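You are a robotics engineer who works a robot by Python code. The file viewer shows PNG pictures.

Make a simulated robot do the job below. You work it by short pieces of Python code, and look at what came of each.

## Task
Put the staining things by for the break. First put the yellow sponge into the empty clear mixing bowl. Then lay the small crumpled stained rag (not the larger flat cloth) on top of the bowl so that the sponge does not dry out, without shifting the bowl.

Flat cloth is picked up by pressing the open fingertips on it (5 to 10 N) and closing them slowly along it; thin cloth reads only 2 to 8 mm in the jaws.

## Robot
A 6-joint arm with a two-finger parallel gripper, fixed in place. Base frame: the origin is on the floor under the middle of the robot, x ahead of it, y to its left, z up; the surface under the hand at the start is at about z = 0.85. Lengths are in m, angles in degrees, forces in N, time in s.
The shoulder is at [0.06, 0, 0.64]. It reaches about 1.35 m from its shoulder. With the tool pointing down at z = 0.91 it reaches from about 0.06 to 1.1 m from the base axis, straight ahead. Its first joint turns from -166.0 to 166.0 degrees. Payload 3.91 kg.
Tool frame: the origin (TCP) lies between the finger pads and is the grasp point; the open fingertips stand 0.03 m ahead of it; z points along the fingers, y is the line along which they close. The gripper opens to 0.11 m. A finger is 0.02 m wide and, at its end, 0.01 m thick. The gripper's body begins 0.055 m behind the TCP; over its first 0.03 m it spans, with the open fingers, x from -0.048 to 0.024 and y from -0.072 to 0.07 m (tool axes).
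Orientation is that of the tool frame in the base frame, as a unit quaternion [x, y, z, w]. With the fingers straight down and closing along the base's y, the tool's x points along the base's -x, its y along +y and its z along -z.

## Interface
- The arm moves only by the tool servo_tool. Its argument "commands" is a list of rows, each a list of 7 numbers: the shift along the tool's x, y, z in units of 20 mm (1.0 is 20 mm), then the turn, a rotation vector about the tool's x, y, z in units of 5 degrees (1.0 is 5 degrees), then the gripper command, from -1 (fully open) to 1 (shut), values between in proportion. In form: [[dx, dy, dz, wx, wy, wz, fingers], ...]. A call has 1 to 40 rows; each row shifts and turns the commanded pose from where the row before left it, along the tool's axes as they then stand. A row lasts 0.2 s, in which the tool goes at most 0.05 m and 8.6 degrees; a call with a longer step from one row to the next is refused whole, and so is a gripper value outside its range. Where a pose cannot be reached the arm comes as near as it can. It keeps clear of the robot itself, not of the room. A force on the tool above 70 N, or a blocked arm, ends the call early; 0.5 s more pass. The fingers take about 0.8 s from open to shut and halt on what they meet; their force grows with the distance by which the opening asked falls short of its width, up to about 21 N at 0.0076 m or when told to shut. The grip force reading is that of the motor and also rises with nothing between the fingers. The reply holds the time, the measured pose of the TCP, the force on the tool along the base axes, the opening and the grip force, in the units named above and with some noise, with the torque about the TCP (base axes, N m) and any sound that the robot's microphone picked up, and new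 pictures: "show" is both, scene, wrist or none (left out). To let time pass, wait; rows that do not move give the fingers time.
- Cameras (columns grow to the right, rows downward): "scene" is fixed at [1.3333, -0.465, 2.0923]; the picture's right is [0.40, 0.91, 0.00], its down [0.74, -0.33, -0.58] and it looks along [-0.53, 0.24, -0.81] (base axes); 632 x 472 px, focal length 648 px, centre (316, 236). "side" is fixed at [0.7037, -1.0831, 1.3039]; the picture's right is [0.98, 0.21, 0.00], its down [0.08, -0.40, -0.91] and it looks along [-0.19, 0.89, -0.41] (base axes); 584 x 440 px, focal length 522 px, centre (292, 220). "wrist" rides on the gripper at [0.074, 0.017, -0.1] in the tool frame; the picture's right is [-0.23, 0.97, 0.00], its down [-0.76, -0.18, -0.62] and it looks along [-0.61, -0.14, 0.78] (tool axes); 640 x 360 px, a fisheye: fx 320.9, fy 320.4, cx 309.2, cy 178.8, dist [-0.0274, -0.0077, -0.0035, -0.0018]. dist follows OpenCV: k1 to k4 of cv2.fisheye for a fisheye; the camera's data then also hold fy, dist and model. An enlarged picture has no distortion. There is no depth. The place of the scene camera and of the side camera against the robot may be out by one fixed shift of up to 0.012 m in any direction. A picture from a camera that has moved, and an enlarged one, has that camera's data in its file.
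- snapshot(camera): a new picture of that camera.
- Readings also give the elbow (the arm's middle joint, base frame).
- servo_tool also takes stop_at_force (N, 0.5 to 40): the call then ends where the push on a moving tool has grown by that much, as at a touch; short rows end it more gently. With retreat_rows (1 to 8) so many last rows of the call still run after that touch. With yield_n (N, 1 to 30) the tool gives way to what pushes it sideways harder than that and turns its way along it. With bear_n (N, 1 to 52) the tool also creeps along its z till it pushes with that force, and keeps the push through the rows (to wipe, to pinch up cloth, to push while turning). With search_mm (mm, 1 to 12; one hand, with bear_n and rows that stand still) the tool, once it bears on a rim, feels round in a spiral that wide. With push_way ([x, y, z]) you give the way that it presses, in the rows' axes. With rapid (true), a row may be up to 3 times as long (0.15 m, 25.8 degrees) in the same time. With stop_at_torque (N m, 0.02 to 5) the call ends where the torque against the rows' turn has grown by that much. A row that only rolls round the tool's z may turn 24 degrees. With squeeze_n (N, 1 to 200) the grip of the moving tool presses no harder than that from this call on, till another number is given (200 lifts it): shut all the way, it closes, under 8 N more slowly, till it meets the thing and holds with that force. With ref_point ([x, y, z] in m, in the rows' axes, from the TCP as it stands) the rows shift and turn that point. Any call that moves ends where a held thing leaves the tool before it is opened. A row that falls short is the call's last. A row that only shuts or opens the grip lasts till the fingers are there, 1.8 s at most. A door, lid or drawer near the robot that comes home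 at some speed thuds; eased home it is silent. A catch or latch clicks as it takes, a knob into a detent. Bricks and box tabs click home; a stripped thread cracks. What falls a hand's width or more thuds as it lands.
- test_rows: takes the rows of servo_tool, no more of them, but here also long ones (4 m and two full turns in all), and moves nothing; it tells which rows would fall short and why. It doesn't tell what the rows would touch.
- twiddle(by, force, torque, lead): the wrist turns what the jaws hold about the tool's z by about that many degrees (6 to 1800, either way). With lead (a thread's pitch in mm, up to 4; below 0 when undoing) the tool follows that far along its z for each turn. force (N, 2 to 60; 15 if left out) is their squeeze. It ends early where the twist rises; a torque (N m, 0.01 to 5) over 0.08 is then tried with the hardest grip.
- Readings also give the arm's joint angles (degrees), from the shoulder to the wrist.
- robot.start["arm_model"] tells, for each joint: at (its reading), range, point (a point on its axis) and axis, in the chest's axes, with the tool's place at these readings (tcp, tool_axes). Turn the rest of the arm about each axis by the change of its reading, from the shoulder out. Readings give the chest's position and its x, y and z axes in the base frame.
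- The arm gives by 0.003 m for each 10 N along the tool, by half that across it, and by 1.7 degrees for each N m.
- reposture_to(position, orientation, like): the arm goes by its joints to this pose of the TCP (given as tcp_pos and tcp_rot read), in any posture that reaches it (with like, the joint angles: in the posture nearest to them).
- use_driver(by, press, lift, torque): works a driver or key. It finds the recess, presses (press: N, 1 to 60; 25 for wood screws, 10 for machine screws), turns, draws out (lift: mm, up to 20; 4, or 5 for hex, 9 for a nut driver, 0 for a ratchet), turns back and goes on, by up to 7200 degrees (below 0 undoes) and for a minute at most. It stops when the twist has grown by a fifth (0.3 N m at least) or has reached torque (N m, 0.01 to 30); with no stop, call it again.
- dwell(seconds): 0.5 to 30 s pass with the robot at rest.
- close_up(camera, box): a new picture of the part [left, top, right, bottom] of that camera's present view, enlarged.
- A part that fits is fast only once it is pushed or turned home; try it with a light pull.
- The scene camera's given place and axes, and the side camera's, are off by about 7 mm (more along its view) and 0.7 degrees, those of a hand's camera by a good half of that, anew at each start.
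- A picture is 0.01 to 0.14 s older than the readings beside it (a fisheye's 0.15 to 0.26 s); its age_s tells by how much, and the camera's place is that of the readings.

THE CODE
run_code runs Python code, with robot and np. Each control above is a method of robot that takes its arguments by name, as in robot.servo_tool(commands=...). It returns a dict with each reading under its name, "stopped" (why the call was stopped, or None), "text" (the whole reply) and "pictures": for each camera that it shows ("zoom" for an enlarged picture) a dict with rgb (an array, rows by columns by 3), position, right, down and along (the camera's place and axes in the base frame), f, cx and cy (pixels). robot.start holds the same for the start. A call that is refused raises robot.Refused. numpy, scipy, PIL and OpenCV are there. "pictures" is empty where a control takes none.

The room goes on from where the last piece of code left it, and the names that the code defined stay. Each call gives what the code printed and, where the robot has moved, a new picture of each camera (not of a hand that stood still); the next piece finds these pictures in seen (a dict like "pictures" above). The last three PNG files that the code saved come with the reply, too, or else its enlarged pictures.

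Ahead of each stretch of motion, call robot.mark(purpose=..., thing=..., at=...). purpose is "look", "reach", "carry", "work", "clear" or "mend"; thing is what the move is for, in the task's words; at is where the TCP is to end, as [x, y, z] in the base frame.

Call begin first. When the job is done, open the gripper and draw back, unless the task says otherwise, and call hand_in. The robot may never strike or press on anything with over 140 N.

Request:
begin()

```text
The code runs in /workdir/runs/start0.
clock: 0.0
tcp_pos: [0.4239, -0.3409, 1.1193]
tcp_rot: [0.0, 1.0, 0.001, 0.0]
ft_force: [0.7, 0.0, 0.3]
ft_torque: [-0.01, -0.02, -0.03]
gripper_width: 0.1099
grip_force: 0.1
joint angles: [43.2, -8.8, 0.0, 93.9, 0.0, 94.9, -43.2]
elbow: [0.029, 0.03, 1.2328]
chest position: [0.0613, -0.0021, 0.6397]
chest axes: [[1.0, 0.0002, -0.0019], [-0.0002, 1.0, 0.0009], [0.0019, -0.0009, 1.0]]
at 0 s; pictures: scene, wrist, side
```

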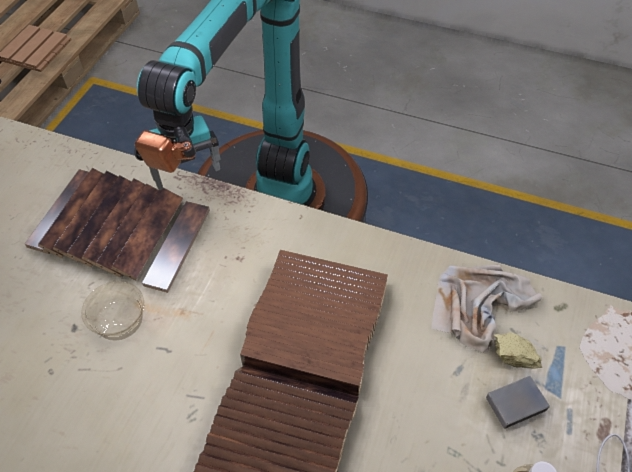

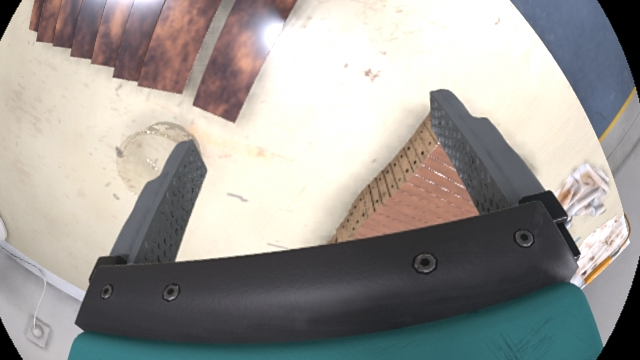

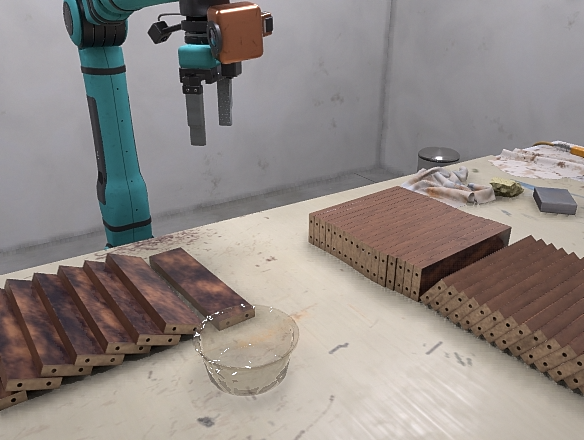

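```python
from PIL import Image
print({k:v for k,v in robot.start.items() if k not in('pictures','text')})
for c,p in robot.start['pictures'].items():
    print(c,{k:v for k,v in p.items() if k!='rgb'})
def zoom(cam,box,name):
    r=robot.close_up(camera=cam,box=box)
    p=r['pictures']['zoom']
    Image.fromarray(p['rgb']).save(name+'.png')
    print(name,p['rgb'].shape,{k:v for k,v in p.items() if k!='rgb'})
    return p
z1=zoom('scene',[420,250,580,390],'z1')
z2=zoom('side',[390,140,584,240],'z2')
z3=zoom('scene',[60,260,180,350],'z3')
```

```text
{'stopped': None, 'clock': 0.0, 'tcp_pos': [0.4239, -0.3409, 1.1193], 'tcp_rot': [0.0, 1.0, 0.001, 0.0], 'ft_force': [0.7, 0.0, 0.3], 'ft_torque': [-0.01, -0.02, -0.03], 'gripper_width': 0.1099, 'grip_force': 0.1, 'joint angles': [43.2, -8.8, 0.0, 93.9, 0.0, 94.9, -43.2], 'elbow': [0.029, 0.03, 1.2328], 'chest position': [0.0613, -0.0021, 0.6397], 'chest axes': [[1.0, 0.0002, -0.0019], [-0.0002, 1.0, 0.0009], [0.0019, -0.0009, 1.0]], 'arm_model': {'at': [43.2, -8.77, 0.0, 93.86, 0.04, 94.87, -43.21], 'range': [[-164.0, 164.0], [-84.0, 118.0], [0.0, 0.0], [2.0, 147.0], [-164.0, 164.0], [-115.0, 115.0], [-172.0, 172.0]], 'point': [[-0.0009, 0.0004, -0.1494], [-0.0012, 0.0006, 0.0006], [-0.0213, 0.0193, 0.1763], [-0.0349, 0.0317, 0.5935], [0.0892, -0.0849, 0.6549], [0.3594, -0.3387, 0.6875], [0.3596, -0.3387, 0.6175]], 'axis': [[0.0019, -0.0009, -1.0], [0.6845, 0.729, 0.0006], [0.0, 0.0, 0.0], [0.6845, 0.729, 0.0006], [0.7261, -0.6819, 0.0877], [0.6845, 0.729, 0.0013], [0.003, -0.0009, -1.0]], 'slides': [False, False, False, False, False, False, False], 'tcp': [0.36, -0.3389, 0.4825], 'tool_axes': [[-1.0, -0.0003, -0.003], [-0.0003, 1.0, -0.0009], [0.003, -0.0009, -1.0]]}}
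scene {'position': array([ 1.3333, -0.465 ,  2.0923]), 'right': array([0.404 , 0.9148, 0.    ]), 'down': array([ 0.7423, -0.3278, -0.5844]), 'along': array([-0.5346,  0.2361, -0.8115]), 'f': 648.4, 'cx': 316.0, 'cy': 236.0, 'age_s': 0.088}
wrist {'position': array([ 0.3514, -0.3232,  1.2192]), 'right': array([2.279e-01, 9.736e-01, 2.000e-04]), 'down': array([ 0.762 , -0.1785,  0.6225]), 'along': array([ 0.6062, -0.1417, -0.7826]), 'f': 320.9, 'cx': 309.2, 'cy': 178.8, 'fy': 320.4, 'dist': array([-0.0274, -0.0077, -0.0035, -0.0018]), 'model': 'fisheye', 'age_s': 0.202}
side {'position': array([ 0.7037, -1.0831,  1.3039]), 'right': array([0.9783, 0.2073, 0.    ]), 'down': array([ 0.0842, -0.3972, -0.9139]), 'along': array([-0.1894,  0.894 , -0.406 ]), 'f': 522.4, 'cx': 292.0, 'cy': 220.0, 'age_s': 0.106}
z1 (472, 632, 3) {'position': array([ 1.3333, -0.465 ,  2.0923]), 'right': array([0.404 , 0.9148, 0.    ]), 'down': array([ 0.7423, -0.3278, -0.5844]), 'along': array([-0.5346,  0.2361, -0.8115]), 'f': 2186.1, 'cx': -304.3, 'cy': -47.2, 'age_s': 0.088}
z2 (440, 584, 3) {'position': array([ 0.7037, -1.0831,  1.3039]), 'right': array([0.9783, 0.2073, 0.    ]), 'down': array([ 0.0842, -0.3972, -0.9139]), 'along': array([-0.1894,  0.894 , -0.406 ]), 'f': 1572.5, 'cx': -295.0, 'cy': 310.3, 'age_s': 0.106}
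z3 (472, 632, 3) {'position': array([ 1.3333, -0.465 ,  2.0923]), 'right': array([0.404 , 0.9148, 0.    ]), 'down': array([ 0.7423, -0.3278, -0.5844]), 'along': array([-0.5346,  0.2361, -0.8115]), 'f': 3400.5, 'cx': 1343.9, 'cy': -125.9, 'age_s': 0.088}
at 0 s; pictures: z1.png, z2.png, z3.png
```

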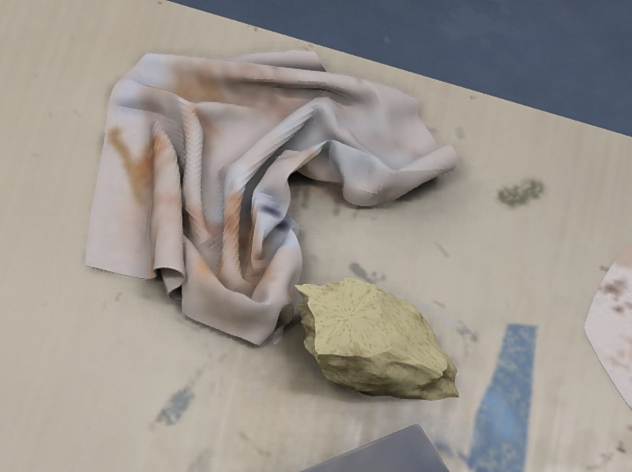

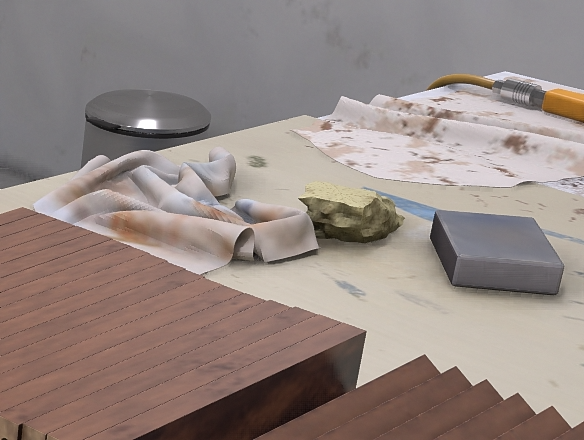

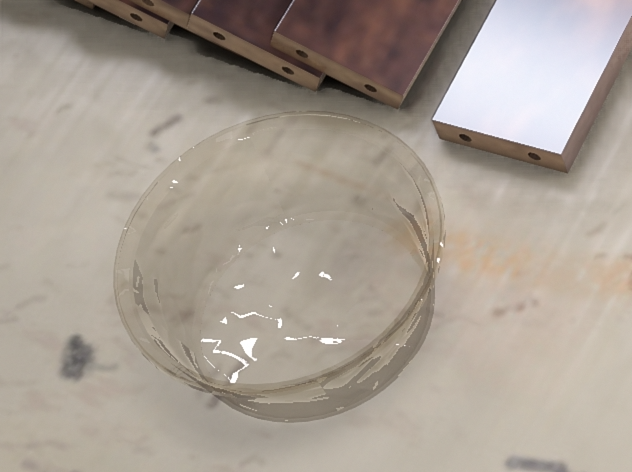

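```python
z4=zoom('side',[180,290,320,405],'z4')
z5=zoom('side',[480,165,540,210],'z5')
z6=zoom('scene',[480,320,560,380],'z6')
def ray(p,u,v):
    if p.get('model')=='fisheye':
        import cv2
        K=np.array([[p['f'],0,p['cx']],[0,p['fy'],p['cy']],[0,0,1]])
        xy=cv2.fisheye.undistortPoints(np.array([[[u,v]]],float),K,np.array(p['dist'],float))[0,0]
    else:
        xy=[(u-p['cx'])/p['f'],(v-p['cy'])/p['f']]
    d=np.array(p['along'])+xy[0]*np.array(p['right'])+xy[1]*np.array(p['down'])
    return np.array(p['position']),d/np.linalg.norm(d)
def atz(p,u,v,z):
    o,d=ray(p,u,v); return o+d*(z-o[2])/d[2]
def tri(*obs):
    A=np.zeros((3,3));b=np.zeros(3);R=[]
    for p,u,v in obs:
        o,d=ray(p,u,v);M=np.eye(3)-np.outer(d,d);A+=M;b+=M@o;R.append((o,M))
    x=np.linalg.solve(A,b)
    return x.round(4),[round(float(np.linalg.norm(M@(x-o))),4) for o,M in R]
def proj(p,X):
    d=np.array(X)-p['position']
    x,y,z=d@p['right'],d@p['down'],d@p['along']
    if p.get('model')=='fisheye':
        r=np.hypot(x,y);th=np.arctan2(r,z);k=p['dist']
        td=th*(1+k[0]*th**2+k[1]*th**4+k[2]*th**6+k[3]*th**8)
        return np.array([p['cx']+p['f']*td*x/r,p['cy']+p['fy']*td*y/r]).T
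    return np.array([p['cx']+p['f']*x/z,p['cy']+p['f']*y/z]).T
np.set_printoptions(precision=4,suppress=True)
print('sponge left tip',tri((z1,296,286),(z2,298,199)))
print('rag corner',tri((z1,86,265),(z2,203,274)))
print('rag corner',tri((z1,262,345),(z2,318,250)))
print('cloth corner',tri((z1,585,328),(z2,330,158)))
S=robot.start['pictures']
print('block',tri((S['scene'],503,423),(z2,563,266)),tri((S['scene'],487,393),(z2,457,256)))
```

```text
z4 (440, 584, 3) {'position': array([ 0.7037, -1.0831,  1.3039]), 'right': array([0.9783, 0.2073, 0.    ]), 'down': array([ 0.0842, -0.3972, -0.9139]), 'along': array([-0.1894,  0.894 , -0.406 ]), 'f': 1998.6, 'cx': 452.7, 'cy': -267.8, 'age_s': 0.106}
z5 (440, 584, 3) {'position': array([ 0.7037, -1.0831,  1.3039]), 'right': array([0.9783, 0.2073, 0.    ]), 'down': array([ 0.0842, -0.3972, -0.9139]), 'along': array([-0.1894,  0.894 , -0.406 ]), 'f': 5084.3, 'cx': -1829.9, 'cy': 536.3, 'age_s': 0.106}
z6 (472, 632, 3) {'position': array([ 1.3333, -0.465 ,  2.0923]), 'right': array([0.404 , 0.9148, 0.    ]), 'down': array([ 0.7423, -0.3278, -0.5844]), 'along': array([-0.5346,  0.2361, -0.8115]), 'f': 5100.8, 'cx': -1288.8, 'cy': -660.8, 'age_s': 0.088}
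sponge left tip (array([0.9157, 0.12  , 0.8915]), [0.0036, 0.0036])
rag corner (array([0.8411, 0.0203, 0.8639]), [0.0028, 0.0028])
rag corner (array([0.9312, 0.0933, 0.8612]), [0.0035, 0.0035])
cloth corner (array([0.9837, 0.2916, 0.8626]), [0.0227, 0.0227])
block (array([1.0807, 0.035 , 0.8856]), [0.0015, 0.0015]) (array([1.015 , 0.0416, 0.8837]), [0.0036, 0.0036])
at 0 s; pictures: z4.png, z5.png, z6.png
```

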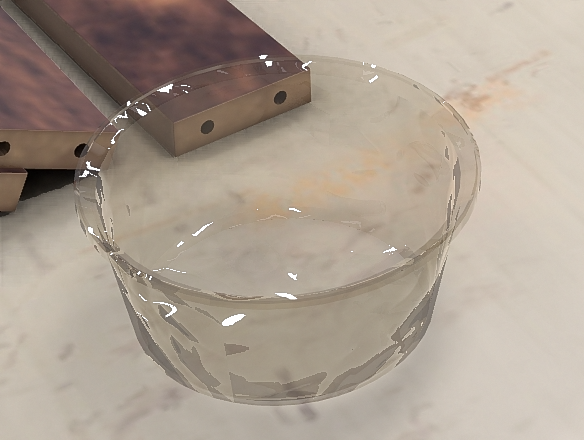

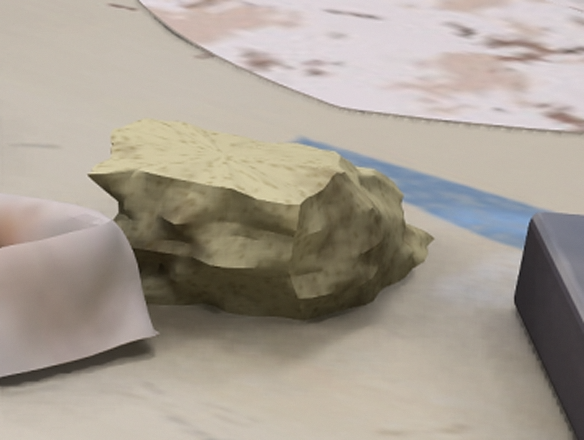

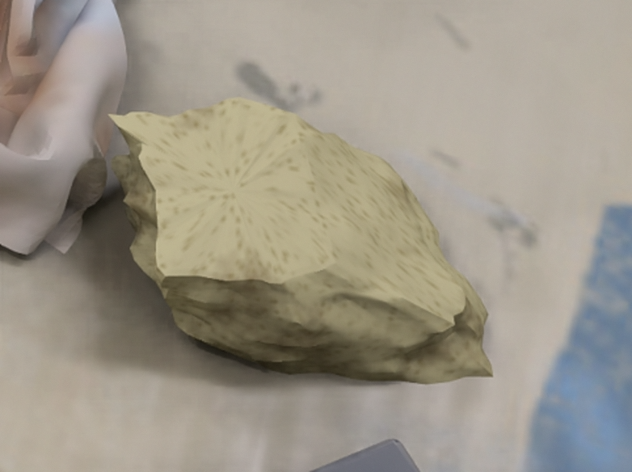

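```python
for n,a,b in [('tip',(109,114),(88,175)),('front',(164,276),(300,204)),('far tip',(492,376),(434,237)),('ctr',(232,190),(222,158)),('back',(232,98),(113,131)),('x',(455,320),(345,170))]:
    print(n,tri((z6,*a),(z5,*b)))
for a in [(109,114),(232,98),(300,115),(380,158),(430,220),(465,300),(455,325),(335,265),(280,283),(164,276)]:
    print(a,atz(z6,*a,0.891))
print('low')
for a in [(113,160),(132,255),(175,325),(260,370),(420,382),(492,376),(486,305),(440,250)]:
    print(a,atz(z6,*a,0.862))
from scipy.optimize import least_squares
rim3=[(114,275),(125,225),(175,163),(240,125),(310,111),(380,128),(425,175),(444,230),(432,285),(385,342),(320,378),(255,394),(195,386),(140,345),(120,310)]
rim4=[(75,195),(90,150),(130,107),(200,72),(290,55),(380,66),(450,103),(481,165),(465,215),(410,265),(340,295),(270,305),(190,297),(120,265),(85,228)]
def res(x):
    r=[]
    for p,pts in ((z3,rim3),(z4,rim4)):
        for a in pts:
            X=atz(p,*a,x[2]); r.append(np.hypot(*(X[:2]-x[:2]))-x[3])
    return r
s=least_squares(res,[0.6,-0.5,0.9,0.07]);print(s.x,np.round(s.fun,4))
for p,pts in ((z3,rim3),(z4,rim4)):
  for z in (0.9,0.91,0.92):
    P=np.array([atz(p,*a,z) for a in pts])
    s2=least_squares(lambda x:np.hypot(*(P[:,:2]-x[:2]).T)-x[2],[0.6,-0.5,0.07]);print(z,s2.x,np.abs(s2.fun).max())
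print('bottom',atz(z4,280,405,0.852),atz(z3,290,421,0.852))
print('plank corner',tri((z3,568,172),(z4,311,101)),tri((z3,440,138),(z4,175,157)),tri((z3,433,120),(z4,174,121)))
print('stack',tri((S['scene'],280,250),(S['side'],308,213)),tri((S['scene'],241,357),(S['side'],421,268)),tri((S['scene'],360,387),(S['side'],511,227)),tri((S['scene'],388,274),(S['side'],398,186)))
for a in [(86,265),(105,130),(115,85),(145,55),(310,50),(420,100),(455,150),(450,170),(365,205),(300,175),(300,260),(262,345),(185,315),(160,280)]:
    print(a,atz(z1,*a,0.862))
```

```text
tip (array([0.9153, 0.1191, 0.8923]), [0.0033, 0.0033])
front (array([0.9606, 0.1063, 0.8931]), [0.0032, 0.0032])
far tip (array([1.0092, 0.184 , 0.8604]), [0.0029, 0.0029])
ctr (array([0.9474, 0.1356, 0.8933]), [0.003, 0.003])
back (array([0.9248, 0.1507, 0.8932]), [0.0032, 0.0032])
x (array([0.9904, 0.1801, 0.8745]), [0.0088, 0.0088])
(109, 114) [0.9181 0.1181 0.891 ]
(232, 98) [0.9272 0.1502 0.891 ]
(300, 115) [0.9386 0.1637 0.891 ]
(380, 158) [0.9574 0.1756 0.891 ]
(430, 220) [0.9774 0.1772 0.891 ]
(465, 300) [0.9998 0.1723 0.891 ]
(455, 325) [1.0045 0.1659 0.891 ]
(335, 265) [0.9782 0.1475 0.891 ]
(280, 283) [0.9767 0.1317 0.891 ]
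(164, 276) [0.963  0.1056 0.891 ]
low
(113, 160) [0.9201 0.1257 0.862 ]
(132, 255) [0.9456 0.115  0.862 ]
(175, 325) [0.967  0.1143 0.862 ]
(260, 370) [0.9867 0.1274 0.862 ]
(420, 382) [1.0062 0.1634 0.862 ]
(492, 376) [1.0124 0.1815 0.862 ]
(486, 305) [0.9951 0.1919 0.862 ]
(440, 250) [0.9771 0.19   0.862 ]
[ 0.5479 -0.5796  0.9167  0.0645] [-0.0006 -0.0032 -0.0078 -0.0094 -0.0084 -0.0066 -0.0045  0.0011  0.0045
  0.0058  0.0058  0.007   0.0062  0.0025  0.0009  0.0067  0.0063  0.0061
  0.0053  0.0045  0.0011 -0.0032 -0.0072 -0.0086 -0.0076 -0.0044 -0.0018
  0.0011  0.0034  0.0055]
0.9 [ 0.5449 -0.5825  0.0644] 0.0014271380969882452
0.91 [ 0.5515 -0.5816  0.0638] 0.001415168460446918
0.92 [ 0.5581 -0.5806  0.0633] 0.0014031988805954382
0.9 [ 0.5336 -0.5566  0.0674] 0.0013310529590194325
0.91 [ 0.5378 -0.5696  0.0657] 0.0012980980151291177
0.92 [ 0.542  -0.5826  0.064 ] 0.001265142825074117
bottom [ 0.5482 -0.613   0.852 ] [ 0.593  -0.6022  0.852 ]
plank corner (array([ 0.5228, -0.466 ,  0.8597]), [0.0067, 0.0067]) (array([ 0.4841, -0.5112,  0.8597]), [0.0071, 0.0071]) (array([ 0.4847, -0.511 ,  0.8754]), [0.0073, 0.0073])
stack (array([ 0.5548, -0.2098,  0.9198]), [0.0074, 0.0074]) (array([ 0.7582, -0.3739,  0.9163]), [0.0089, 0.0089]) (array([ 0.9128, -0.1872,  0.9167]), [0.0058, 0.0058]) (array([ 0.7107, -0.0221,  0.9196]), [0.0035, 0.0035])
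(86, 265) [0.8433 0.0197 0.862 ]
(105, 130) [0.762  0.0805 0.862 ]
(115, 85) [0.7344 0.1041 0.862 ]
(145, 55) [0.7219 0.1346 0.862 ]
(310, 50) [0.7632 0.2381 0.862 ]
(420, 100) [0.8261 0.2827 0.862 ]
(455, 150) [0.8673 0.2813 0.862 ]
(450, 170) [0.8785 0.2696 0.862 ]
(365, 205) [0.878  0.2046 0.862 ]
(300, 175) [0.8424 0.1787 0.862 ]
(300, 260) [0.8946 0.1448 0.862 ]
(262, 345) [0.9348 0.0912 0.862 ]
(185, 315) [0.8983 0.0586 0.862 ]
(160, 280) [0.8711 0.0569 0.862 ]
at 0 s; pictures: none, as the robot has not moved
```

```python
z7=zoom('side',[160,70,270,160],'z7')
z8=zoom('scene',[130,120,240,200],'z8')
z9=zoom('wrist',[90,80,270,210],'z9')
T=np.array(robot.start['tcp_pos'])
for sy in(-1,1):
  for yy in (0.055,0.065):
    for sx in (-1,1):
        X=T+[sx*0.01,sy*yy,-0.03]
        print(sy,yy,sx,proj(z7,X),proj(z8,X),proj(S['wrist'],X))
```

```text
z7 (440, 584, 3) {'position': array([ 0.7037, -1.0831,  1.3039]), 'right': array([0.9783, 0.2073, 0.    ]), 'down': array([ 0.0842, -0.3972, -0.9139]), 'along': array([-0.1894,  0.894 , -0.406 ]), 'f': 2553.7, 'cx': 668.4, 'cy': 733.3, 'age_s': 0.106}
z8 (472, 632, 3) {'position': array([ 1.3333, -0.465 ,  2.0923]), 'right': array([0.404 , 0.9148, 0.    ]), 'down': array([ 0.7423, -0.3278, -0.5844]), 'along': array([-0.5346,  0.2361, -0.8115]), 'f': 3725.4, 'cx': 1068.7, 'cy': 672.7, 'age_s': 0.088}
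z9 (640, 640, 3) {'position': array([ 0.3514, -0.3232,  1.2192]), 'right': array([0.2279, 0.9736, 0.0002]), 'down': array([ 0.762 , -0.1785,  0.6225]), 'along': array([ 0.6062, -0.1417, -0.7826]), 'f': 852.7, 'cx': 745.0, 'cy': 437.2, 'age_s': 0.202}
-1 0.055 -1 [192.1643 391.5089] [199.9637 337.3859] [194.4788 137.771 ]
-1 0.055 1 [256.1594 395.5027] [215.8383 376.8362] [209.8072 169.2191]
-1 0.065 -1 [179.3854 400.9916] [172.5792 346.0415] [177.9015 142.2675]
-1 0.065 1 [244.0847 405.0818] [188.2588 385.6337] [193.7078 172.7566]
1 0.055 -1 [315.0887 300.2916] [494.8604 244.1759] [421.1654  90.5412]
1 0.055 1 [372.2352 303.4179] [512.7849 282.1146] [423.2453 127.839 ]
1 0.065 -1 [324.8756 293.0292] [521.1066 235.8801] [441.2401  87.6261]
1 0.065 1 [381.471 296.091] [539.209  273.6856] [442.0963 124.6805]
at 0 s; pictures: z7.png, z8.png, z9.png
```

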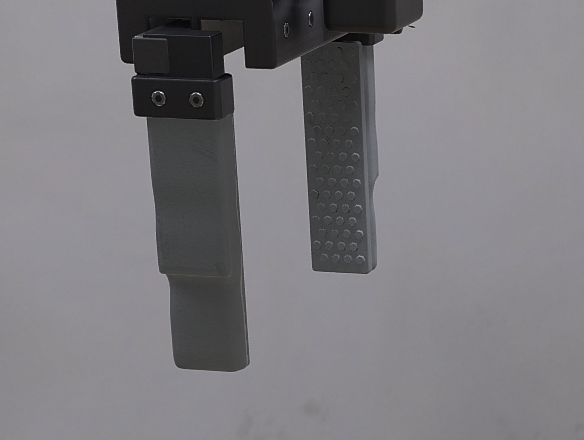

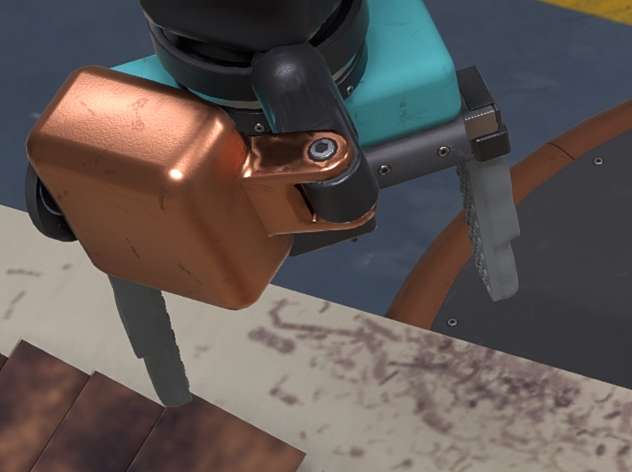

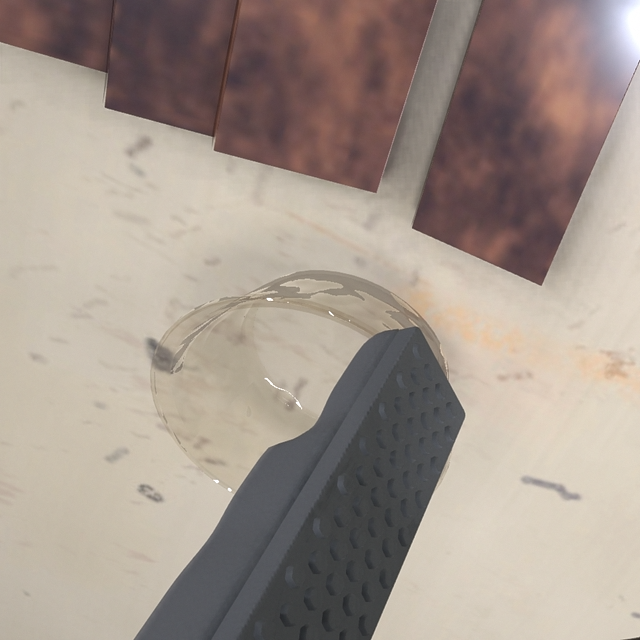

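```python
z10=zoom('wrist',[320,50,500,250],'z10')
z11=zoom('side',[280,170,584,400],'z11')
z12=zoom('scene',[150,230,410,425],'z12')
```

```text
z10 (640, 640, 3) {'position': array([ 0.3514, -0.3232,  1.2192]), 'right': array([0.2279, 0.9736, 0.0002]), 'down': array([ 0.762 , -0.1785,  0.6225]), 'along': array([ 0.6062, -0.1417, -0.7826]), 'f': 837.7, 'cx': -5.2, 'cy': 420.2, 'age_s': 0.202}
z11 (440, 584, 3) {'position': array([ 0.7037, -1.0831,  1.3039]), 'right': array([0.9783, 0.2073, 0.    ]), 'down': array([ 0.0842, -0.3972, -0.9139]), 'along': array([-0.1894,  0.894 , -0.406 ]), 'f': 999.3, 'cx': 25.4, 'cy': 95.7, 'age_s': 0.106}
z12 (472, 632, 3) {'position': array([ 1.3333, -0.465 ,  2.0923]), 'right': array([0.404 , 0.9148, 0.    ]), 'down': array([ 0.7423, -0.3278, -0.5844]), 'along': array([-0.5346,  0.2361, -0.8115]), 'f': 1569.5, 'cx': 403.1, 'cy': 14.5, 'age_s': 0.088}
at 0 s; pictures: z10.png, z11.png, z12.png
```

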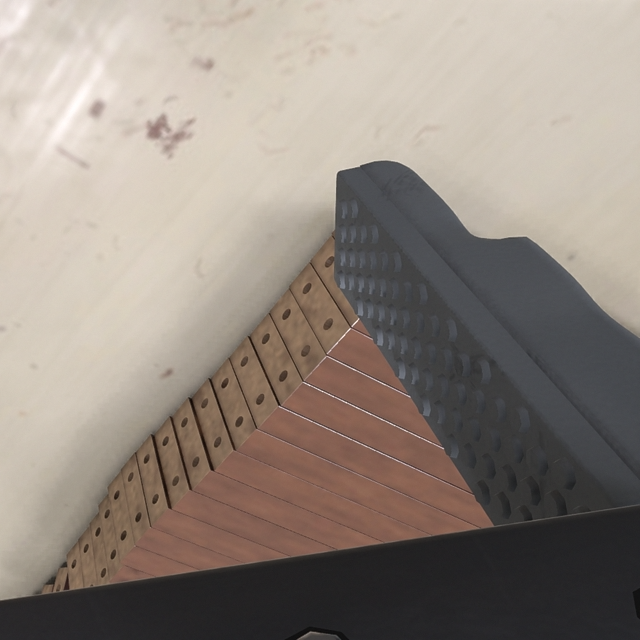

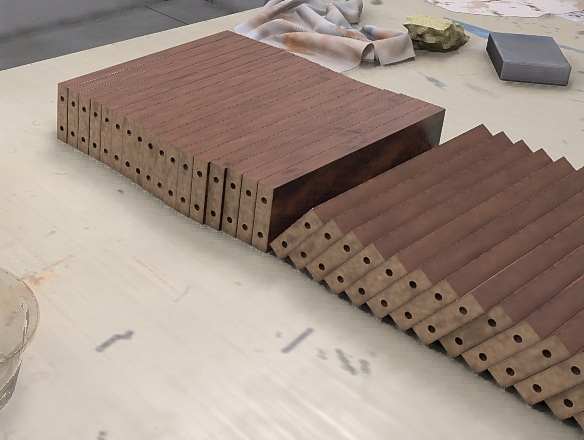

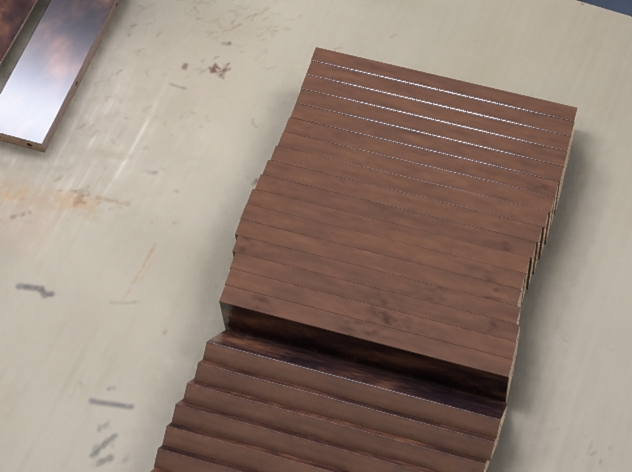

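```python
from scipy.spatial.transform import Rotation as Rot
R0=Rot.from_quat(robot.start['tcp_rot']).as_matrix()
for p in (z1,z3,z6,z8,z12,S['scene']): p['cam']='scene'
for p in (z2,z4,z5,z7,z11,S['side']): p['cam']='side'
for p in (z9,z10,S['wrist']): p['cam']='wrist'; p['R']=R0
IDX={'scene':0,'side':6,'wrist':12}
def corr(p,c=None):
    if c is None: c=CAL
    i=IDX[p['cam']]; dt=c[i:i+3]; dr=c[i+3:i+6]
    if p['cam']=='wrist': dt=p['R']@dt; dr=p['R']@dr
    Rm=Rot.from_rotvec(dr).as_matrix()
    q=dict(p); q['position']=p['position']+dt
    for k in('right','down','along'): q[k]=Rm@p[k]
    return q
known=[(z7,(175,367),T+[-.01,-.065,-.03]),(z7,(241,372),T+[.01,-.065,-.03]),(z7,(312,270),T+[-.01,.055,-.03]),(z7,(368,274),T+[.01,.055,-.03]),
(z8,(168,409),T+[.01,-.065,-.03]),(z8,(193,401),T+[.01,-.055,-.03]),(z8,(493,302),T+[.01,.055,-.03]),(z8,(518,294),T+[.01,.065,-.03]),
(z9,(418,327),T+[-.01,-.055,-.03]),(z9,(467,415),T+[.01,-.055,-.03]),(z10,(337,171),T+[-.01,.055,-.03]),(z10,(335,277),T+[.01,.055,-.03])]
ties=[([(z3,433,120),(z4,174,121),(z9,413,228)],None),([(z3,563,153),(z4,310,68),(z9,542,285)],None),
([(z3,76,357),(z9,160,355),(S['side'],207,421)],'t'),([(z12,35,290),(z9,550,488),(z11,115,341)],'t'),
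([(z12,111,404),(z11,298,340)],'t'),([(z12,219,70),(z10,167,132)],'t'),
([(z12,316,47),(z11,58,83)],None),([(z12,577,108),(z11,227,30)],None),([(z12,220,301),(z11,273,189)],None),([(z12,508,377),(z11,445,109)],None),
([(z6,109,114),(z5,88,175)],None),([(z6,164,276),(z5,300,204)],None),([(z6,492,376),(z5,434,237)],None)]
def BA():
    X0=[tri(*o)[0] for o,_ in ties]
    def f(x):
        c=x[:18]; zt=x[18]; r=[]
        r+=list(c[0:3]/.009)+list(c[3:6]/.009)+list(c[6:9]/.009)+list(c[9:12]/.009)+list(c[12:15]/.004)+list(c[15:18]/.006)+[(zt-.85)/.005]
        for p,uv,X in known:
            q=corr(p,c); r+=list((proj(q,X)-uv)/2.5)
        for k,(o,t) in enumerate(ties):
            X=x[19+3*k:22+3*k]
            for p,u,v in o: r+=list((proj(corr(p,c),X)-[u,v])/2.0)
            if t: r.append((X[2]-zt)/.0005)
        return np.array(r)
    s=least_squares(f,np.r_[np.zeros(18),.85,np.ravel(X0)],x_scale=0.01)
    print('cal',s.x[:18].reshape(3,6),'zt',s.x[18],'rms',np.sqrt(np.mean(s.fun**2)),'max',np.abs(s.fun).max())
    print(s.x[19:].reshape(-1,3))
    return s.x[:18],s.x[18]
CAL,ZT=BA()
rim9=[(150,370),(165,332),(200,305),(245,293),(160,410),(190,460),(230,490),(448,455)]
def res(x):
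    r=[]
    for p,pts in ((z3,rim3),(z4,rim4),(z9,rim9)):
        for a in pts:
            X=atz(corr(p),*a,x[2]); r.append(np.hypot(*(X[:2]-x[:2]))-x[3])
    return r
s=least_squares(res,[0.6,-0.5,0.9,0.07]);print(s.x,np.round(s.fun,4))
```

```text
cal [[-0.0014  0.0029 -0.0003 -0.002   0.0039 -0.0097]
 [-0.0016  0.0008 -0.0091 -0.0005 -0.0032 -0.0014]
 [-0.0024 -0.0024  0.0059 -0.0003 -0.0008 -0.0012]] zt 0.8495815707246058 rms 0.3818851892352575 max 1.6068634613717676
[[ 0.4772 -0.5033  0.8648]
 [ 0.5162 -0.4583  0.8646]
 [ 0.5173 -0.6678  0.8495]
 [ 0.6469 -0.5077  0.8496]
 [ 0.7735 -0.4793  0.8496]
 [ 0.4967 -0.2814  0.8496]
 [ 0.5503 -0.2001  0.9096]
 [ 0.7079 -0.0136  0.9096]
 [ 0.7521 -0.3692  0.9087]
 [ 0.9096 -0.1835  0.9096]
 [ 0.9149  0.1266  0.8826]
 [ 0.9603  0.113   0.8838]
 [ 1.0096  0.1906  0.8509]]
[ 0.5392 -0.5744  0.9045  0.0647] [ 0.0001  0.0006 -0.0003 -0.0001  0.0006  0.0001 -0.0016  0.0003  0.0008
 -0.0006 -0.0019 -0.0007 -0.0004 -0.0014 -0.0006 -0.0001 -0.0017 -0.0019
 -0.0012  0.0011  0.0018  0.0016  0.0005 -0.0003 -0.0004  0.0007  0.0011
  0.0011  0.0002  0.0001  0.0004  0.0001  0.0006  0.0017 -0.001   0.0011
  0.0004 -0.0008]
at 0 s; pictures: none, as the robot has not moved
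```

```python
import cv2
BOWL=s.x.copy()
def ortho(p,z,xr,yr,sc=2500,name=None,step=0.02):
    # image: right=+y, down=+x
    xs=np.arange(xr[0],xr[1],1/sc); ys=np.arange(yr[0],yr[1],1/sc)
    X,Y=np.meshgrid(xs,ys,indexing='ij')
    P=np.c_[X.ravel(),Y.ravel(),np.full(X.size,z)]
    uv=proj(corr(p),P).reshape(*X.shape,2).astype(np.float32)
    im=cv2.remap(np.ascontiguousarray(p['rgb']),uv[...,0],uv[...,1],cv2.INTER_LINEAR)
    ov=im.copy()
    for x in np.arange(np.ceil(xr[0]/step)*step,xr[1],step):
        r=int((x-xr[0])*sc); cv2.line(ov,(0,r),(im.shape[1],r),(0,0,255),1)
    for y in np.arange(np.ceil(yr[0]/step)*step,yr[1],step):
        c=int((y-yr[0])*sc); cv2.line(ov,(c,0),(c,im.shape[0]),(0,0,255),1)
    im=cv2.addWeighted(im,.8,ov,.2,0)
    for x in np.arange(np.ceil(xr[0]/step)*step,xr[1],step):
        cv2.putText(im,'%.2f'%x,(0,int((x-xr[0])*sc)+4),0,.38,(255,0,0),1)
    for y in np.arange(np.ceil(yr[0]/step)*step,yr[1],step):
        cv2.putText(im,'%.2f'%y,(int((y-yr[0])*sc)-14,12),0,.38,(255,0,0),1)
    if name: Image.fromarray(im).save(name+'.png')
    return im
z13=robot.close_up(camera='scene',box=[410,250,600,440])['pictures']['zoom']; z13['cam']='scene'
ortho(z13,0.865,(0.68,1.12),(-0.02,0.34),2000,'o1')
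ortho(z6,0.883,(0.88,1.05),(0.07,0.23),4000,'o2')
print(atz(corr(S['scene']),528,376,0.875),atz(corr(S['scene']),487,393,0.875))
```

```text
[1.0186 0.1412 0.875 ] [1.0149 0.0468 0.875 ]
at 0 s; pictures: o1.png, o2.png
```

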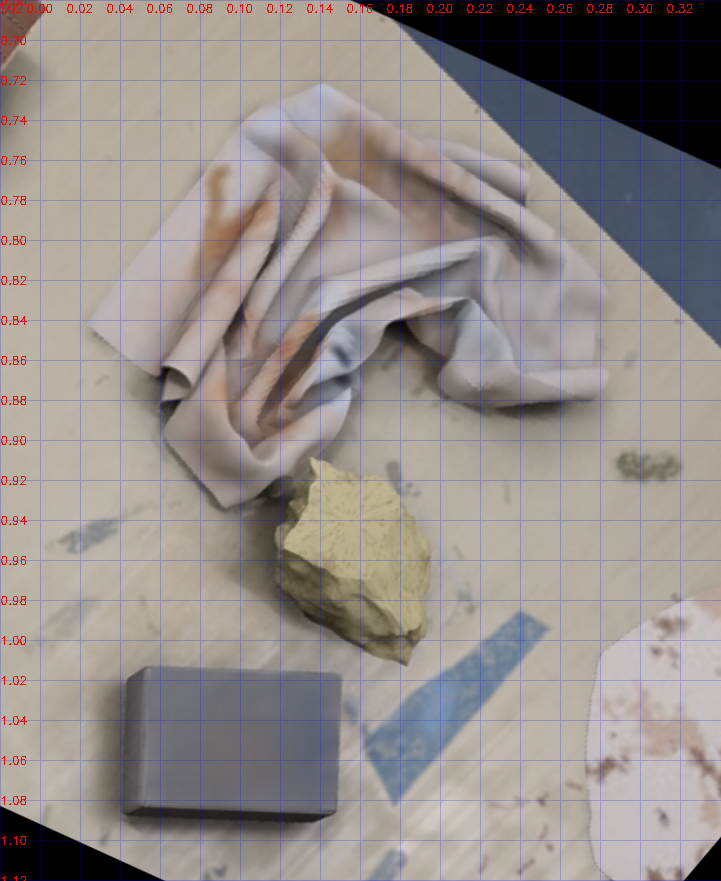

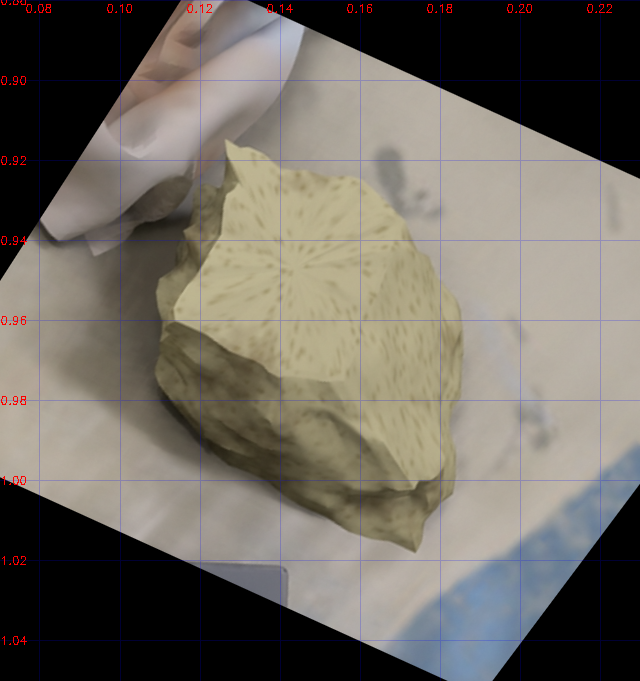

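```python
state={'r':robot.start}
def Rdown(yaw):
    return Rot.from_euler('z',yaw,degrees=True)*Rot.from_quat([0,1,0,0])
def g_of(w): return float(np.clip(1-2*w/0.11,-1,1))
def cur():
    r=state['r']; return np.array(r['tcp_pos']),Rot.from_quat(r['tcp_rot'])
def rows_from(poses,gs):
    p,R=cur(); rows=[]
    for (p2,R2),g in zip(poses,gs):
        d=R.inv().apply(p2-p)/0.02; w=np.degrees((R.inv()*R2).as_rotvec())/5
        rows.append([*map(float,d),*map(float,w),float(g)]); p,R=np.array(p2),R2
    return rows
def path(ctrl,R1,n=None,vmax=0.04,wmax=6.5):
    # smooth Bezier from the present pose through control points, eased at both ends
    from math import comb
    p0,Ra=cur(); C=np.array([p0,*ctrl]); m=len(C)-1
    t=np.linspace(0,1,400)
    B=sum(comb(m,i)*((t**i*(1-t)**(m-i))[:,None])*C[i] for i in range(m+1))
    L=np.r_[0,np.cumsum(np.linalg.norm(np.diff(B,axis=0),axis=1))]
    rv=(R1*Ra.inv()).as_rotvec(); ang=np.degrees(np.linalg.norm(rv))
    def prof(n):
        k=np.arange(n)+.5; v=np.minimum(1,np.minimum(k,n-k)/3.0); return np.cumsum(v)/v.sum(),v.max()/v.sum()
    if n is None:
        n=2
        while prof(n)[1]*L[-1]>vmax or prof(n)[1]*ang>wmax: n+=1
    sN=prof(n)[0]
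    return [(np.array([np.interp(s*L[-1],L,B[:,j]) for j in range(3)]),Rot.from_rotvec(rv*s)*Ra) for s in sN]
def go(rows,**kw):
    r=robot.servo_tool(commands=rows,**kw); state['r']=r
    print({k:r[k] for k in r if k in('stopped','clock','tcp_pos','tcp_rot','ft_force','ft_torque','gripper_width','grip_force','joint angles') or 'sound' in k})
    return r
def tag(p,cam):
    p['cam']=cam
    if cam=='wrist': p['R']=cur()[1].as_matrix()
    return p
def zm(cam,box,name):
    p=robot.close_up(camera=cam,box=box)['pictures']['zoom']; Image.fromarray(p['rgb']).save(name+'.png'); return tag(p,cam)
H=[0.948,0.141,0.955]
ps=path([[0.85,0.055,1.09],H],Rdown(38),vmax=0.045)
rows=rows_from(ps,np.linspace(-1,g_of(0.09),len(ps)))
print(len(rows),robot.test_rows(commands=rows)['text'])
robot.mark(purpose='reach',thing='yellow sponge',at=H)
r=go(rows)
```

```text
20 every row is in reach
{'stopped': None, 'clock': 5.6, 'tcp_pos': [0.9482, 0.142, 0.9558], 'tcp_rot': [-0.325, 0.946, -0.002, -0.001], 'ft_force': [-0.1, 0.4, -0.2], 'ft_torque': [-0.01, 0.01, -0.01], 'gripper_width': 0.0892, 'grip_force': 0.0, 'joint angles': [-9.2, 31.1, 0.0, 59.2, -0.3, 89.4, -28.8]}
at 6 s; pictures: scene, wrist, side
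```

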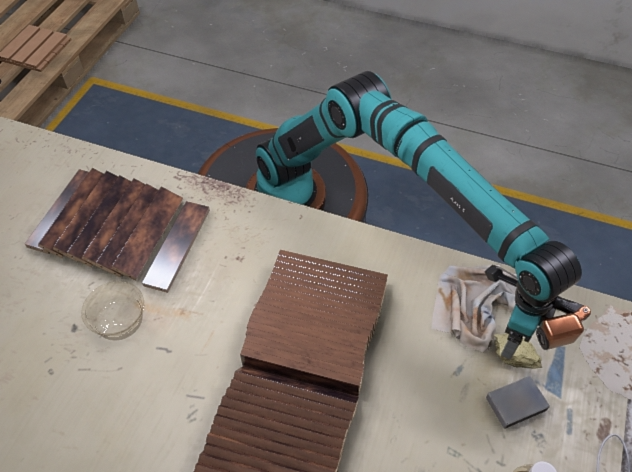

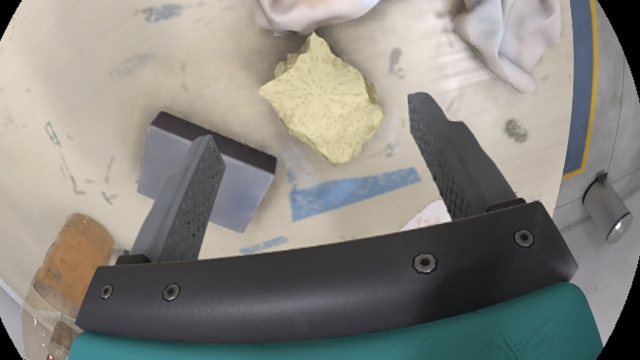

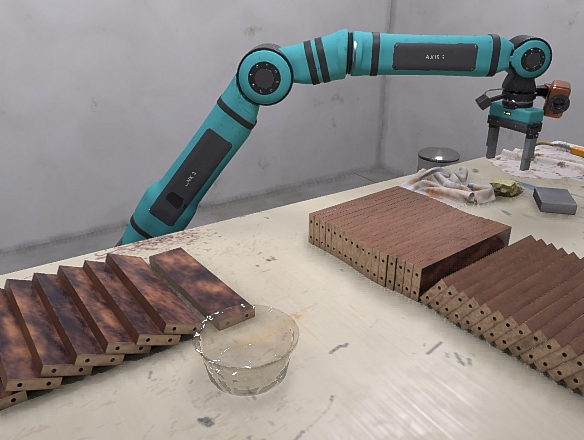

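```python
w1=tag(seen['wrist'],'wrist')
z14=zm('wrist',[235,15,415,175],'z14')
z15=zm('side',[470,130,570,205],'z15')
ortho(z14,0.883,(0.88,1.05),(0.07,0.23),4000,'o2');
```

```text
at 6 s; pictures: z14.png, z15.png, o2.png
```

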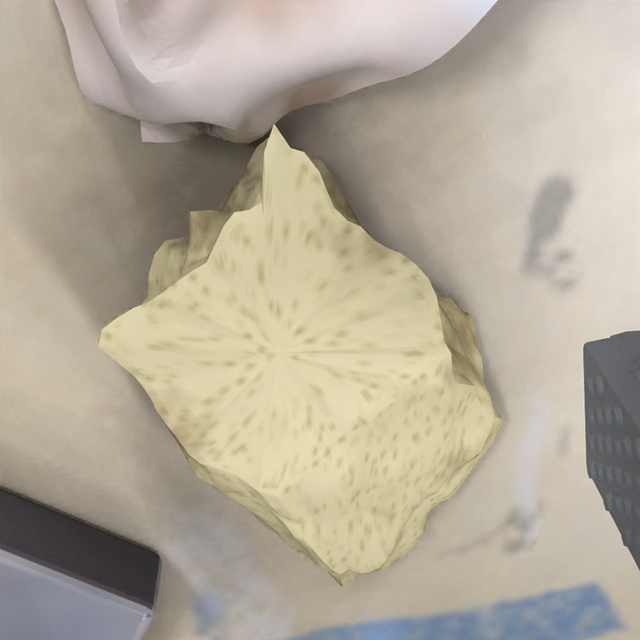

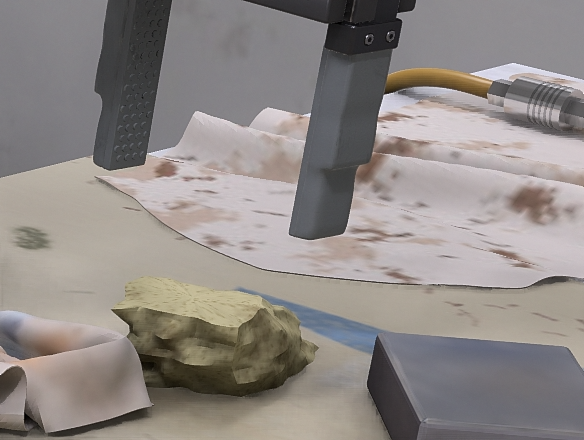

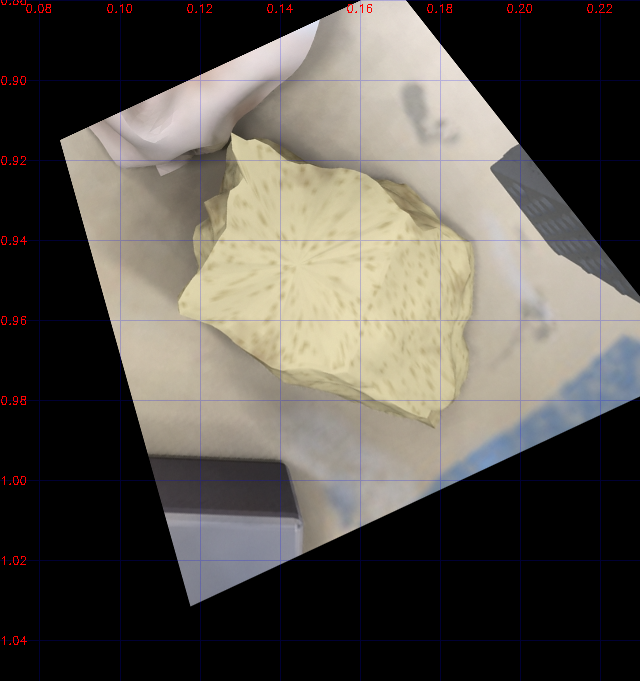

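```python
C=corr
for n,a,b in [('tip',(109,114),(275,124)),('front',(164,276),(99,345)),('ctr',(232,190),(277,350)),('far tip low',(492,376),(342,587)),('far tip up',(453,326),(347,572)),('right',(385,160),(502,420)),('spot',(255,78),(550,205)),('spot2',(520,230),(518,528)),('l1',(113,160),(190,211)),('l2',(132,255),(152,265))]:
    print(n,tri((C(z6),*a),(C(z14),*b)))
print(tri((C(z5),434,237),(C(z14),342,587)),tri((C(z5),345,170),(C(z14),347,572)),tri((C(z5),400,195),(C(z14),347,572)))
# visual hull
def mask(p,poly):
    m=np.zeros(p['rgb'].shape[:2],np.uint8); cv2.fillPoly(m,[np.array(poly,np.int32)],1); return m
m6=mask(z6,[(109,114),(165,115),(232,98),(300,115),(380,158),(430,220),(450,265),(486,305),(492,376),(420,382),(260,370),(175,325),(160,285),(132,255),(113,160),(128,148)])
m5=mask(z5,[(88,175),(110,155),(113,131),(145,120),(240,135),(335,152),(360,168),(400,185),(405,222),(434,237),(420,262),(370,300),(310,320),(200,308),(130,305),(115,225),(118,205)])
m14=mask(z14,[(275,124),(290,148),(320,160),(357,222),(420,265),(440,295),(470,313),(485,380),(502,420),(485,460),(430,515),(410,550),(342,587),(260,520),(195,475),(135,380),(99,345),(105,325),(145,300),(152,262),(190,211),(222,205),(255,150)])
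G=np.stack(np.meshgrid(np.arange(.9,1.03,.001),np.arange(.09,.22,.001),np.arange(.85,.895,.001),indexing='ij'),-1).reshape(-1,3)
ok=np.ones(len(G),bool)
for p,m in((z6,m6),(z5,m5),(z14,m14)):
    m=cv2.dilate(m,np.ones((7,7),np.uint8))
    uv=np.round(proj(C(p),G)).astype(int)
    ins=(uv[:,0]>=0)&(uv[:,0]<m.shape[1])&(uv[:,1]>=0)&(uv[:,1]<m.shape[0])
    o=np.zeros(len(G),bool); o[ins]=m[uv[ins,1],uv[ins,0]]>0; ok&=o
V=G[ok]
print(V.mean(0),V.min(0),V.max(0))
for z in np.arange(.85,.89,.005):
    W=V[(V[:,2]>=z)&(V[:,2]<z+.005)]
    if len(W): print(round(z,3),cv2.minEnclosingCircle((W[:,:2]*1000).astype(np.float32)))
print(cv2.minEnclosingCircle((V[:,:2]*1000).astype(np.float32)))
for yaw in range(0,100,10):
    n=np.array([-np.sin(np.radians(yaw)),np.cos(np.radians(yaw))]); print(yaw,np.ptp(V[:,:2]@n).round(4))
im=np.zeros((680,640,3),np.uint8)
for v in V[np.argsort(V[:,2])]:
    r_,c_=int((v[0]-.88)*4000),int((v[1]-.07)*4000); im[r_:r_+5,c_:c_+5]=int(60+(v[2]-.85)/.04*190)
Image.fromarray(im).save('hull.png')
# bowl profile overlay
for p,nm in((z4,'b4'),(z3,'b3')):
    im=p['rgb'].copy()
    for rr,z in((0.0647,.9045),(0.056,.9045),(0.047,.85)):
        a=np.linspace(0,2*np.pi,60); P=np.c_[BOWL[0]+rr*np.cos(a),BOWL[1]+rr*np.sin(a),np.full(60,z)]
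        for u in proj(C(p),P): cv2.circle(im,(int(u[0]),int(u[1])),1,(255,0,0),-1)
    Image.fromarray(im).save(nm+'.png')
```

```text
tip (array([0.9137, 0.1282, 0.8794]), [0.0, 0.0])
front (array([0.9593, 0.1149, 0.8804]), [0.0002, 0.0002])
ctr (array([0.9464, 0.1441, 0.8815]), [0.0001, 0.0001])
far tip low (array([1.0089, 0.1924, 0.8481]), [0.0003, 0.0003])
far tip up (array([0.9964, 0.1857, 0.8607]), [0.001, 0.001])
right (array([0.9487, 0.198 , 0.8592]), [0.0004, 0.0004])
spot (array([0.9099, 0.1863, 0.8473]), [0.0002, 0.0002])
spot2 (array([0.9767, 0.225 , 0.8454]), [0.0004, 0.0004])
l1 (array([0.9285, 0.1195, 0.8866]), [0.0014, 0.0014])
l2 (array([0.9467, 0.1183, 0.8657]), [0.001, 0.001])
(array([1.0091, 0.1922, 0.8498]), [0.001, 0.001]) (array([0.9868, 0.182 , 0.8712]), [0.0031, 0.0031]) (array([0.9977, 0.1865, 0.8619]), [0.0014, 0.0014])
[0.9568 0.1554 0.8673] [0.915 0.114 0.85 ] [1.009 0.204 0.895]
0.85 ((968.5, 160.5), 51.3079948425293)
0.855 ((964.5, 160.0), 50.06256103515625)
0.86 ((963.0, 158.5), 48.726375579833984)
0.865 ((961.0, 157.0), 48.414974212646484)
0.87 ((955.0, 158.5), 44.90277099609375)
0.875 ((950.0, 154.0), 41.86894226074219)
0.88 ((947.0, 146.0), 37.2156867980957)
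0.885 ((945.5, 139.0), 32.23749923706055)
0.89 ((944.0, 131.0), 26.683427810668945)
((962.0, 159.5), 57.14246368408203)
0 0.09
10 0.0891
20 0.0875
30 0.0832
40 0.0764
50 0.07
60 0.0698
70 0.0708
80 0.082
90 0.094
Traceback (most recent call last):
  File "code10", line 29, in <module>
    r_,c_=int((v[0]-.88)*4000),int((v[1]-.07)*4000); im[r_:r_+5,c_:c_+5]=int(60+(v[2]-.85)/.04*190)
                                                     ~~^^^^^^^^^^^^^^^^^
OverflowError: Python integer 259 out of bounds for uint8
at 6 s; pictures: none, as the robot has not moved
```

```python
V=V[V[:,2]<=0.883]
im=np.zeros((680,640,3),np.uint8)
for v in V[np.argsort(V[:,2])]:
    r_,c_=int((v[0]-.88)*4000),int((v[1]-.07)*4000); im[r_:r_+5,c_:c_+5]=int(60+(v[2]-.85)/.04*190)
Image.fromarray(im).save('hull.png')
for p,nm in((z4,'b4'),(z3,'b3')):
    im=p['rgb'].copy()
    for rr,z in((0.0647,.9045),(0.057,.9045),(0.047,.85)):
        a=np.linspace(0,2*np.pi,60); P=np.c_[BOWL[0]+rr*np.cos(a),BOWL[1]+rr*np.sin(a),np.full(60,z)]
        for u in proj(C(p),P): cv2.circle(im,(int(u[0]),int(u[1])),1,(255,0,0),-1)
    Image.fromarray(im).save(nm+'.png')
```

```text
at 6 s; pictures: hull.png, b4.png, b3.png
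```

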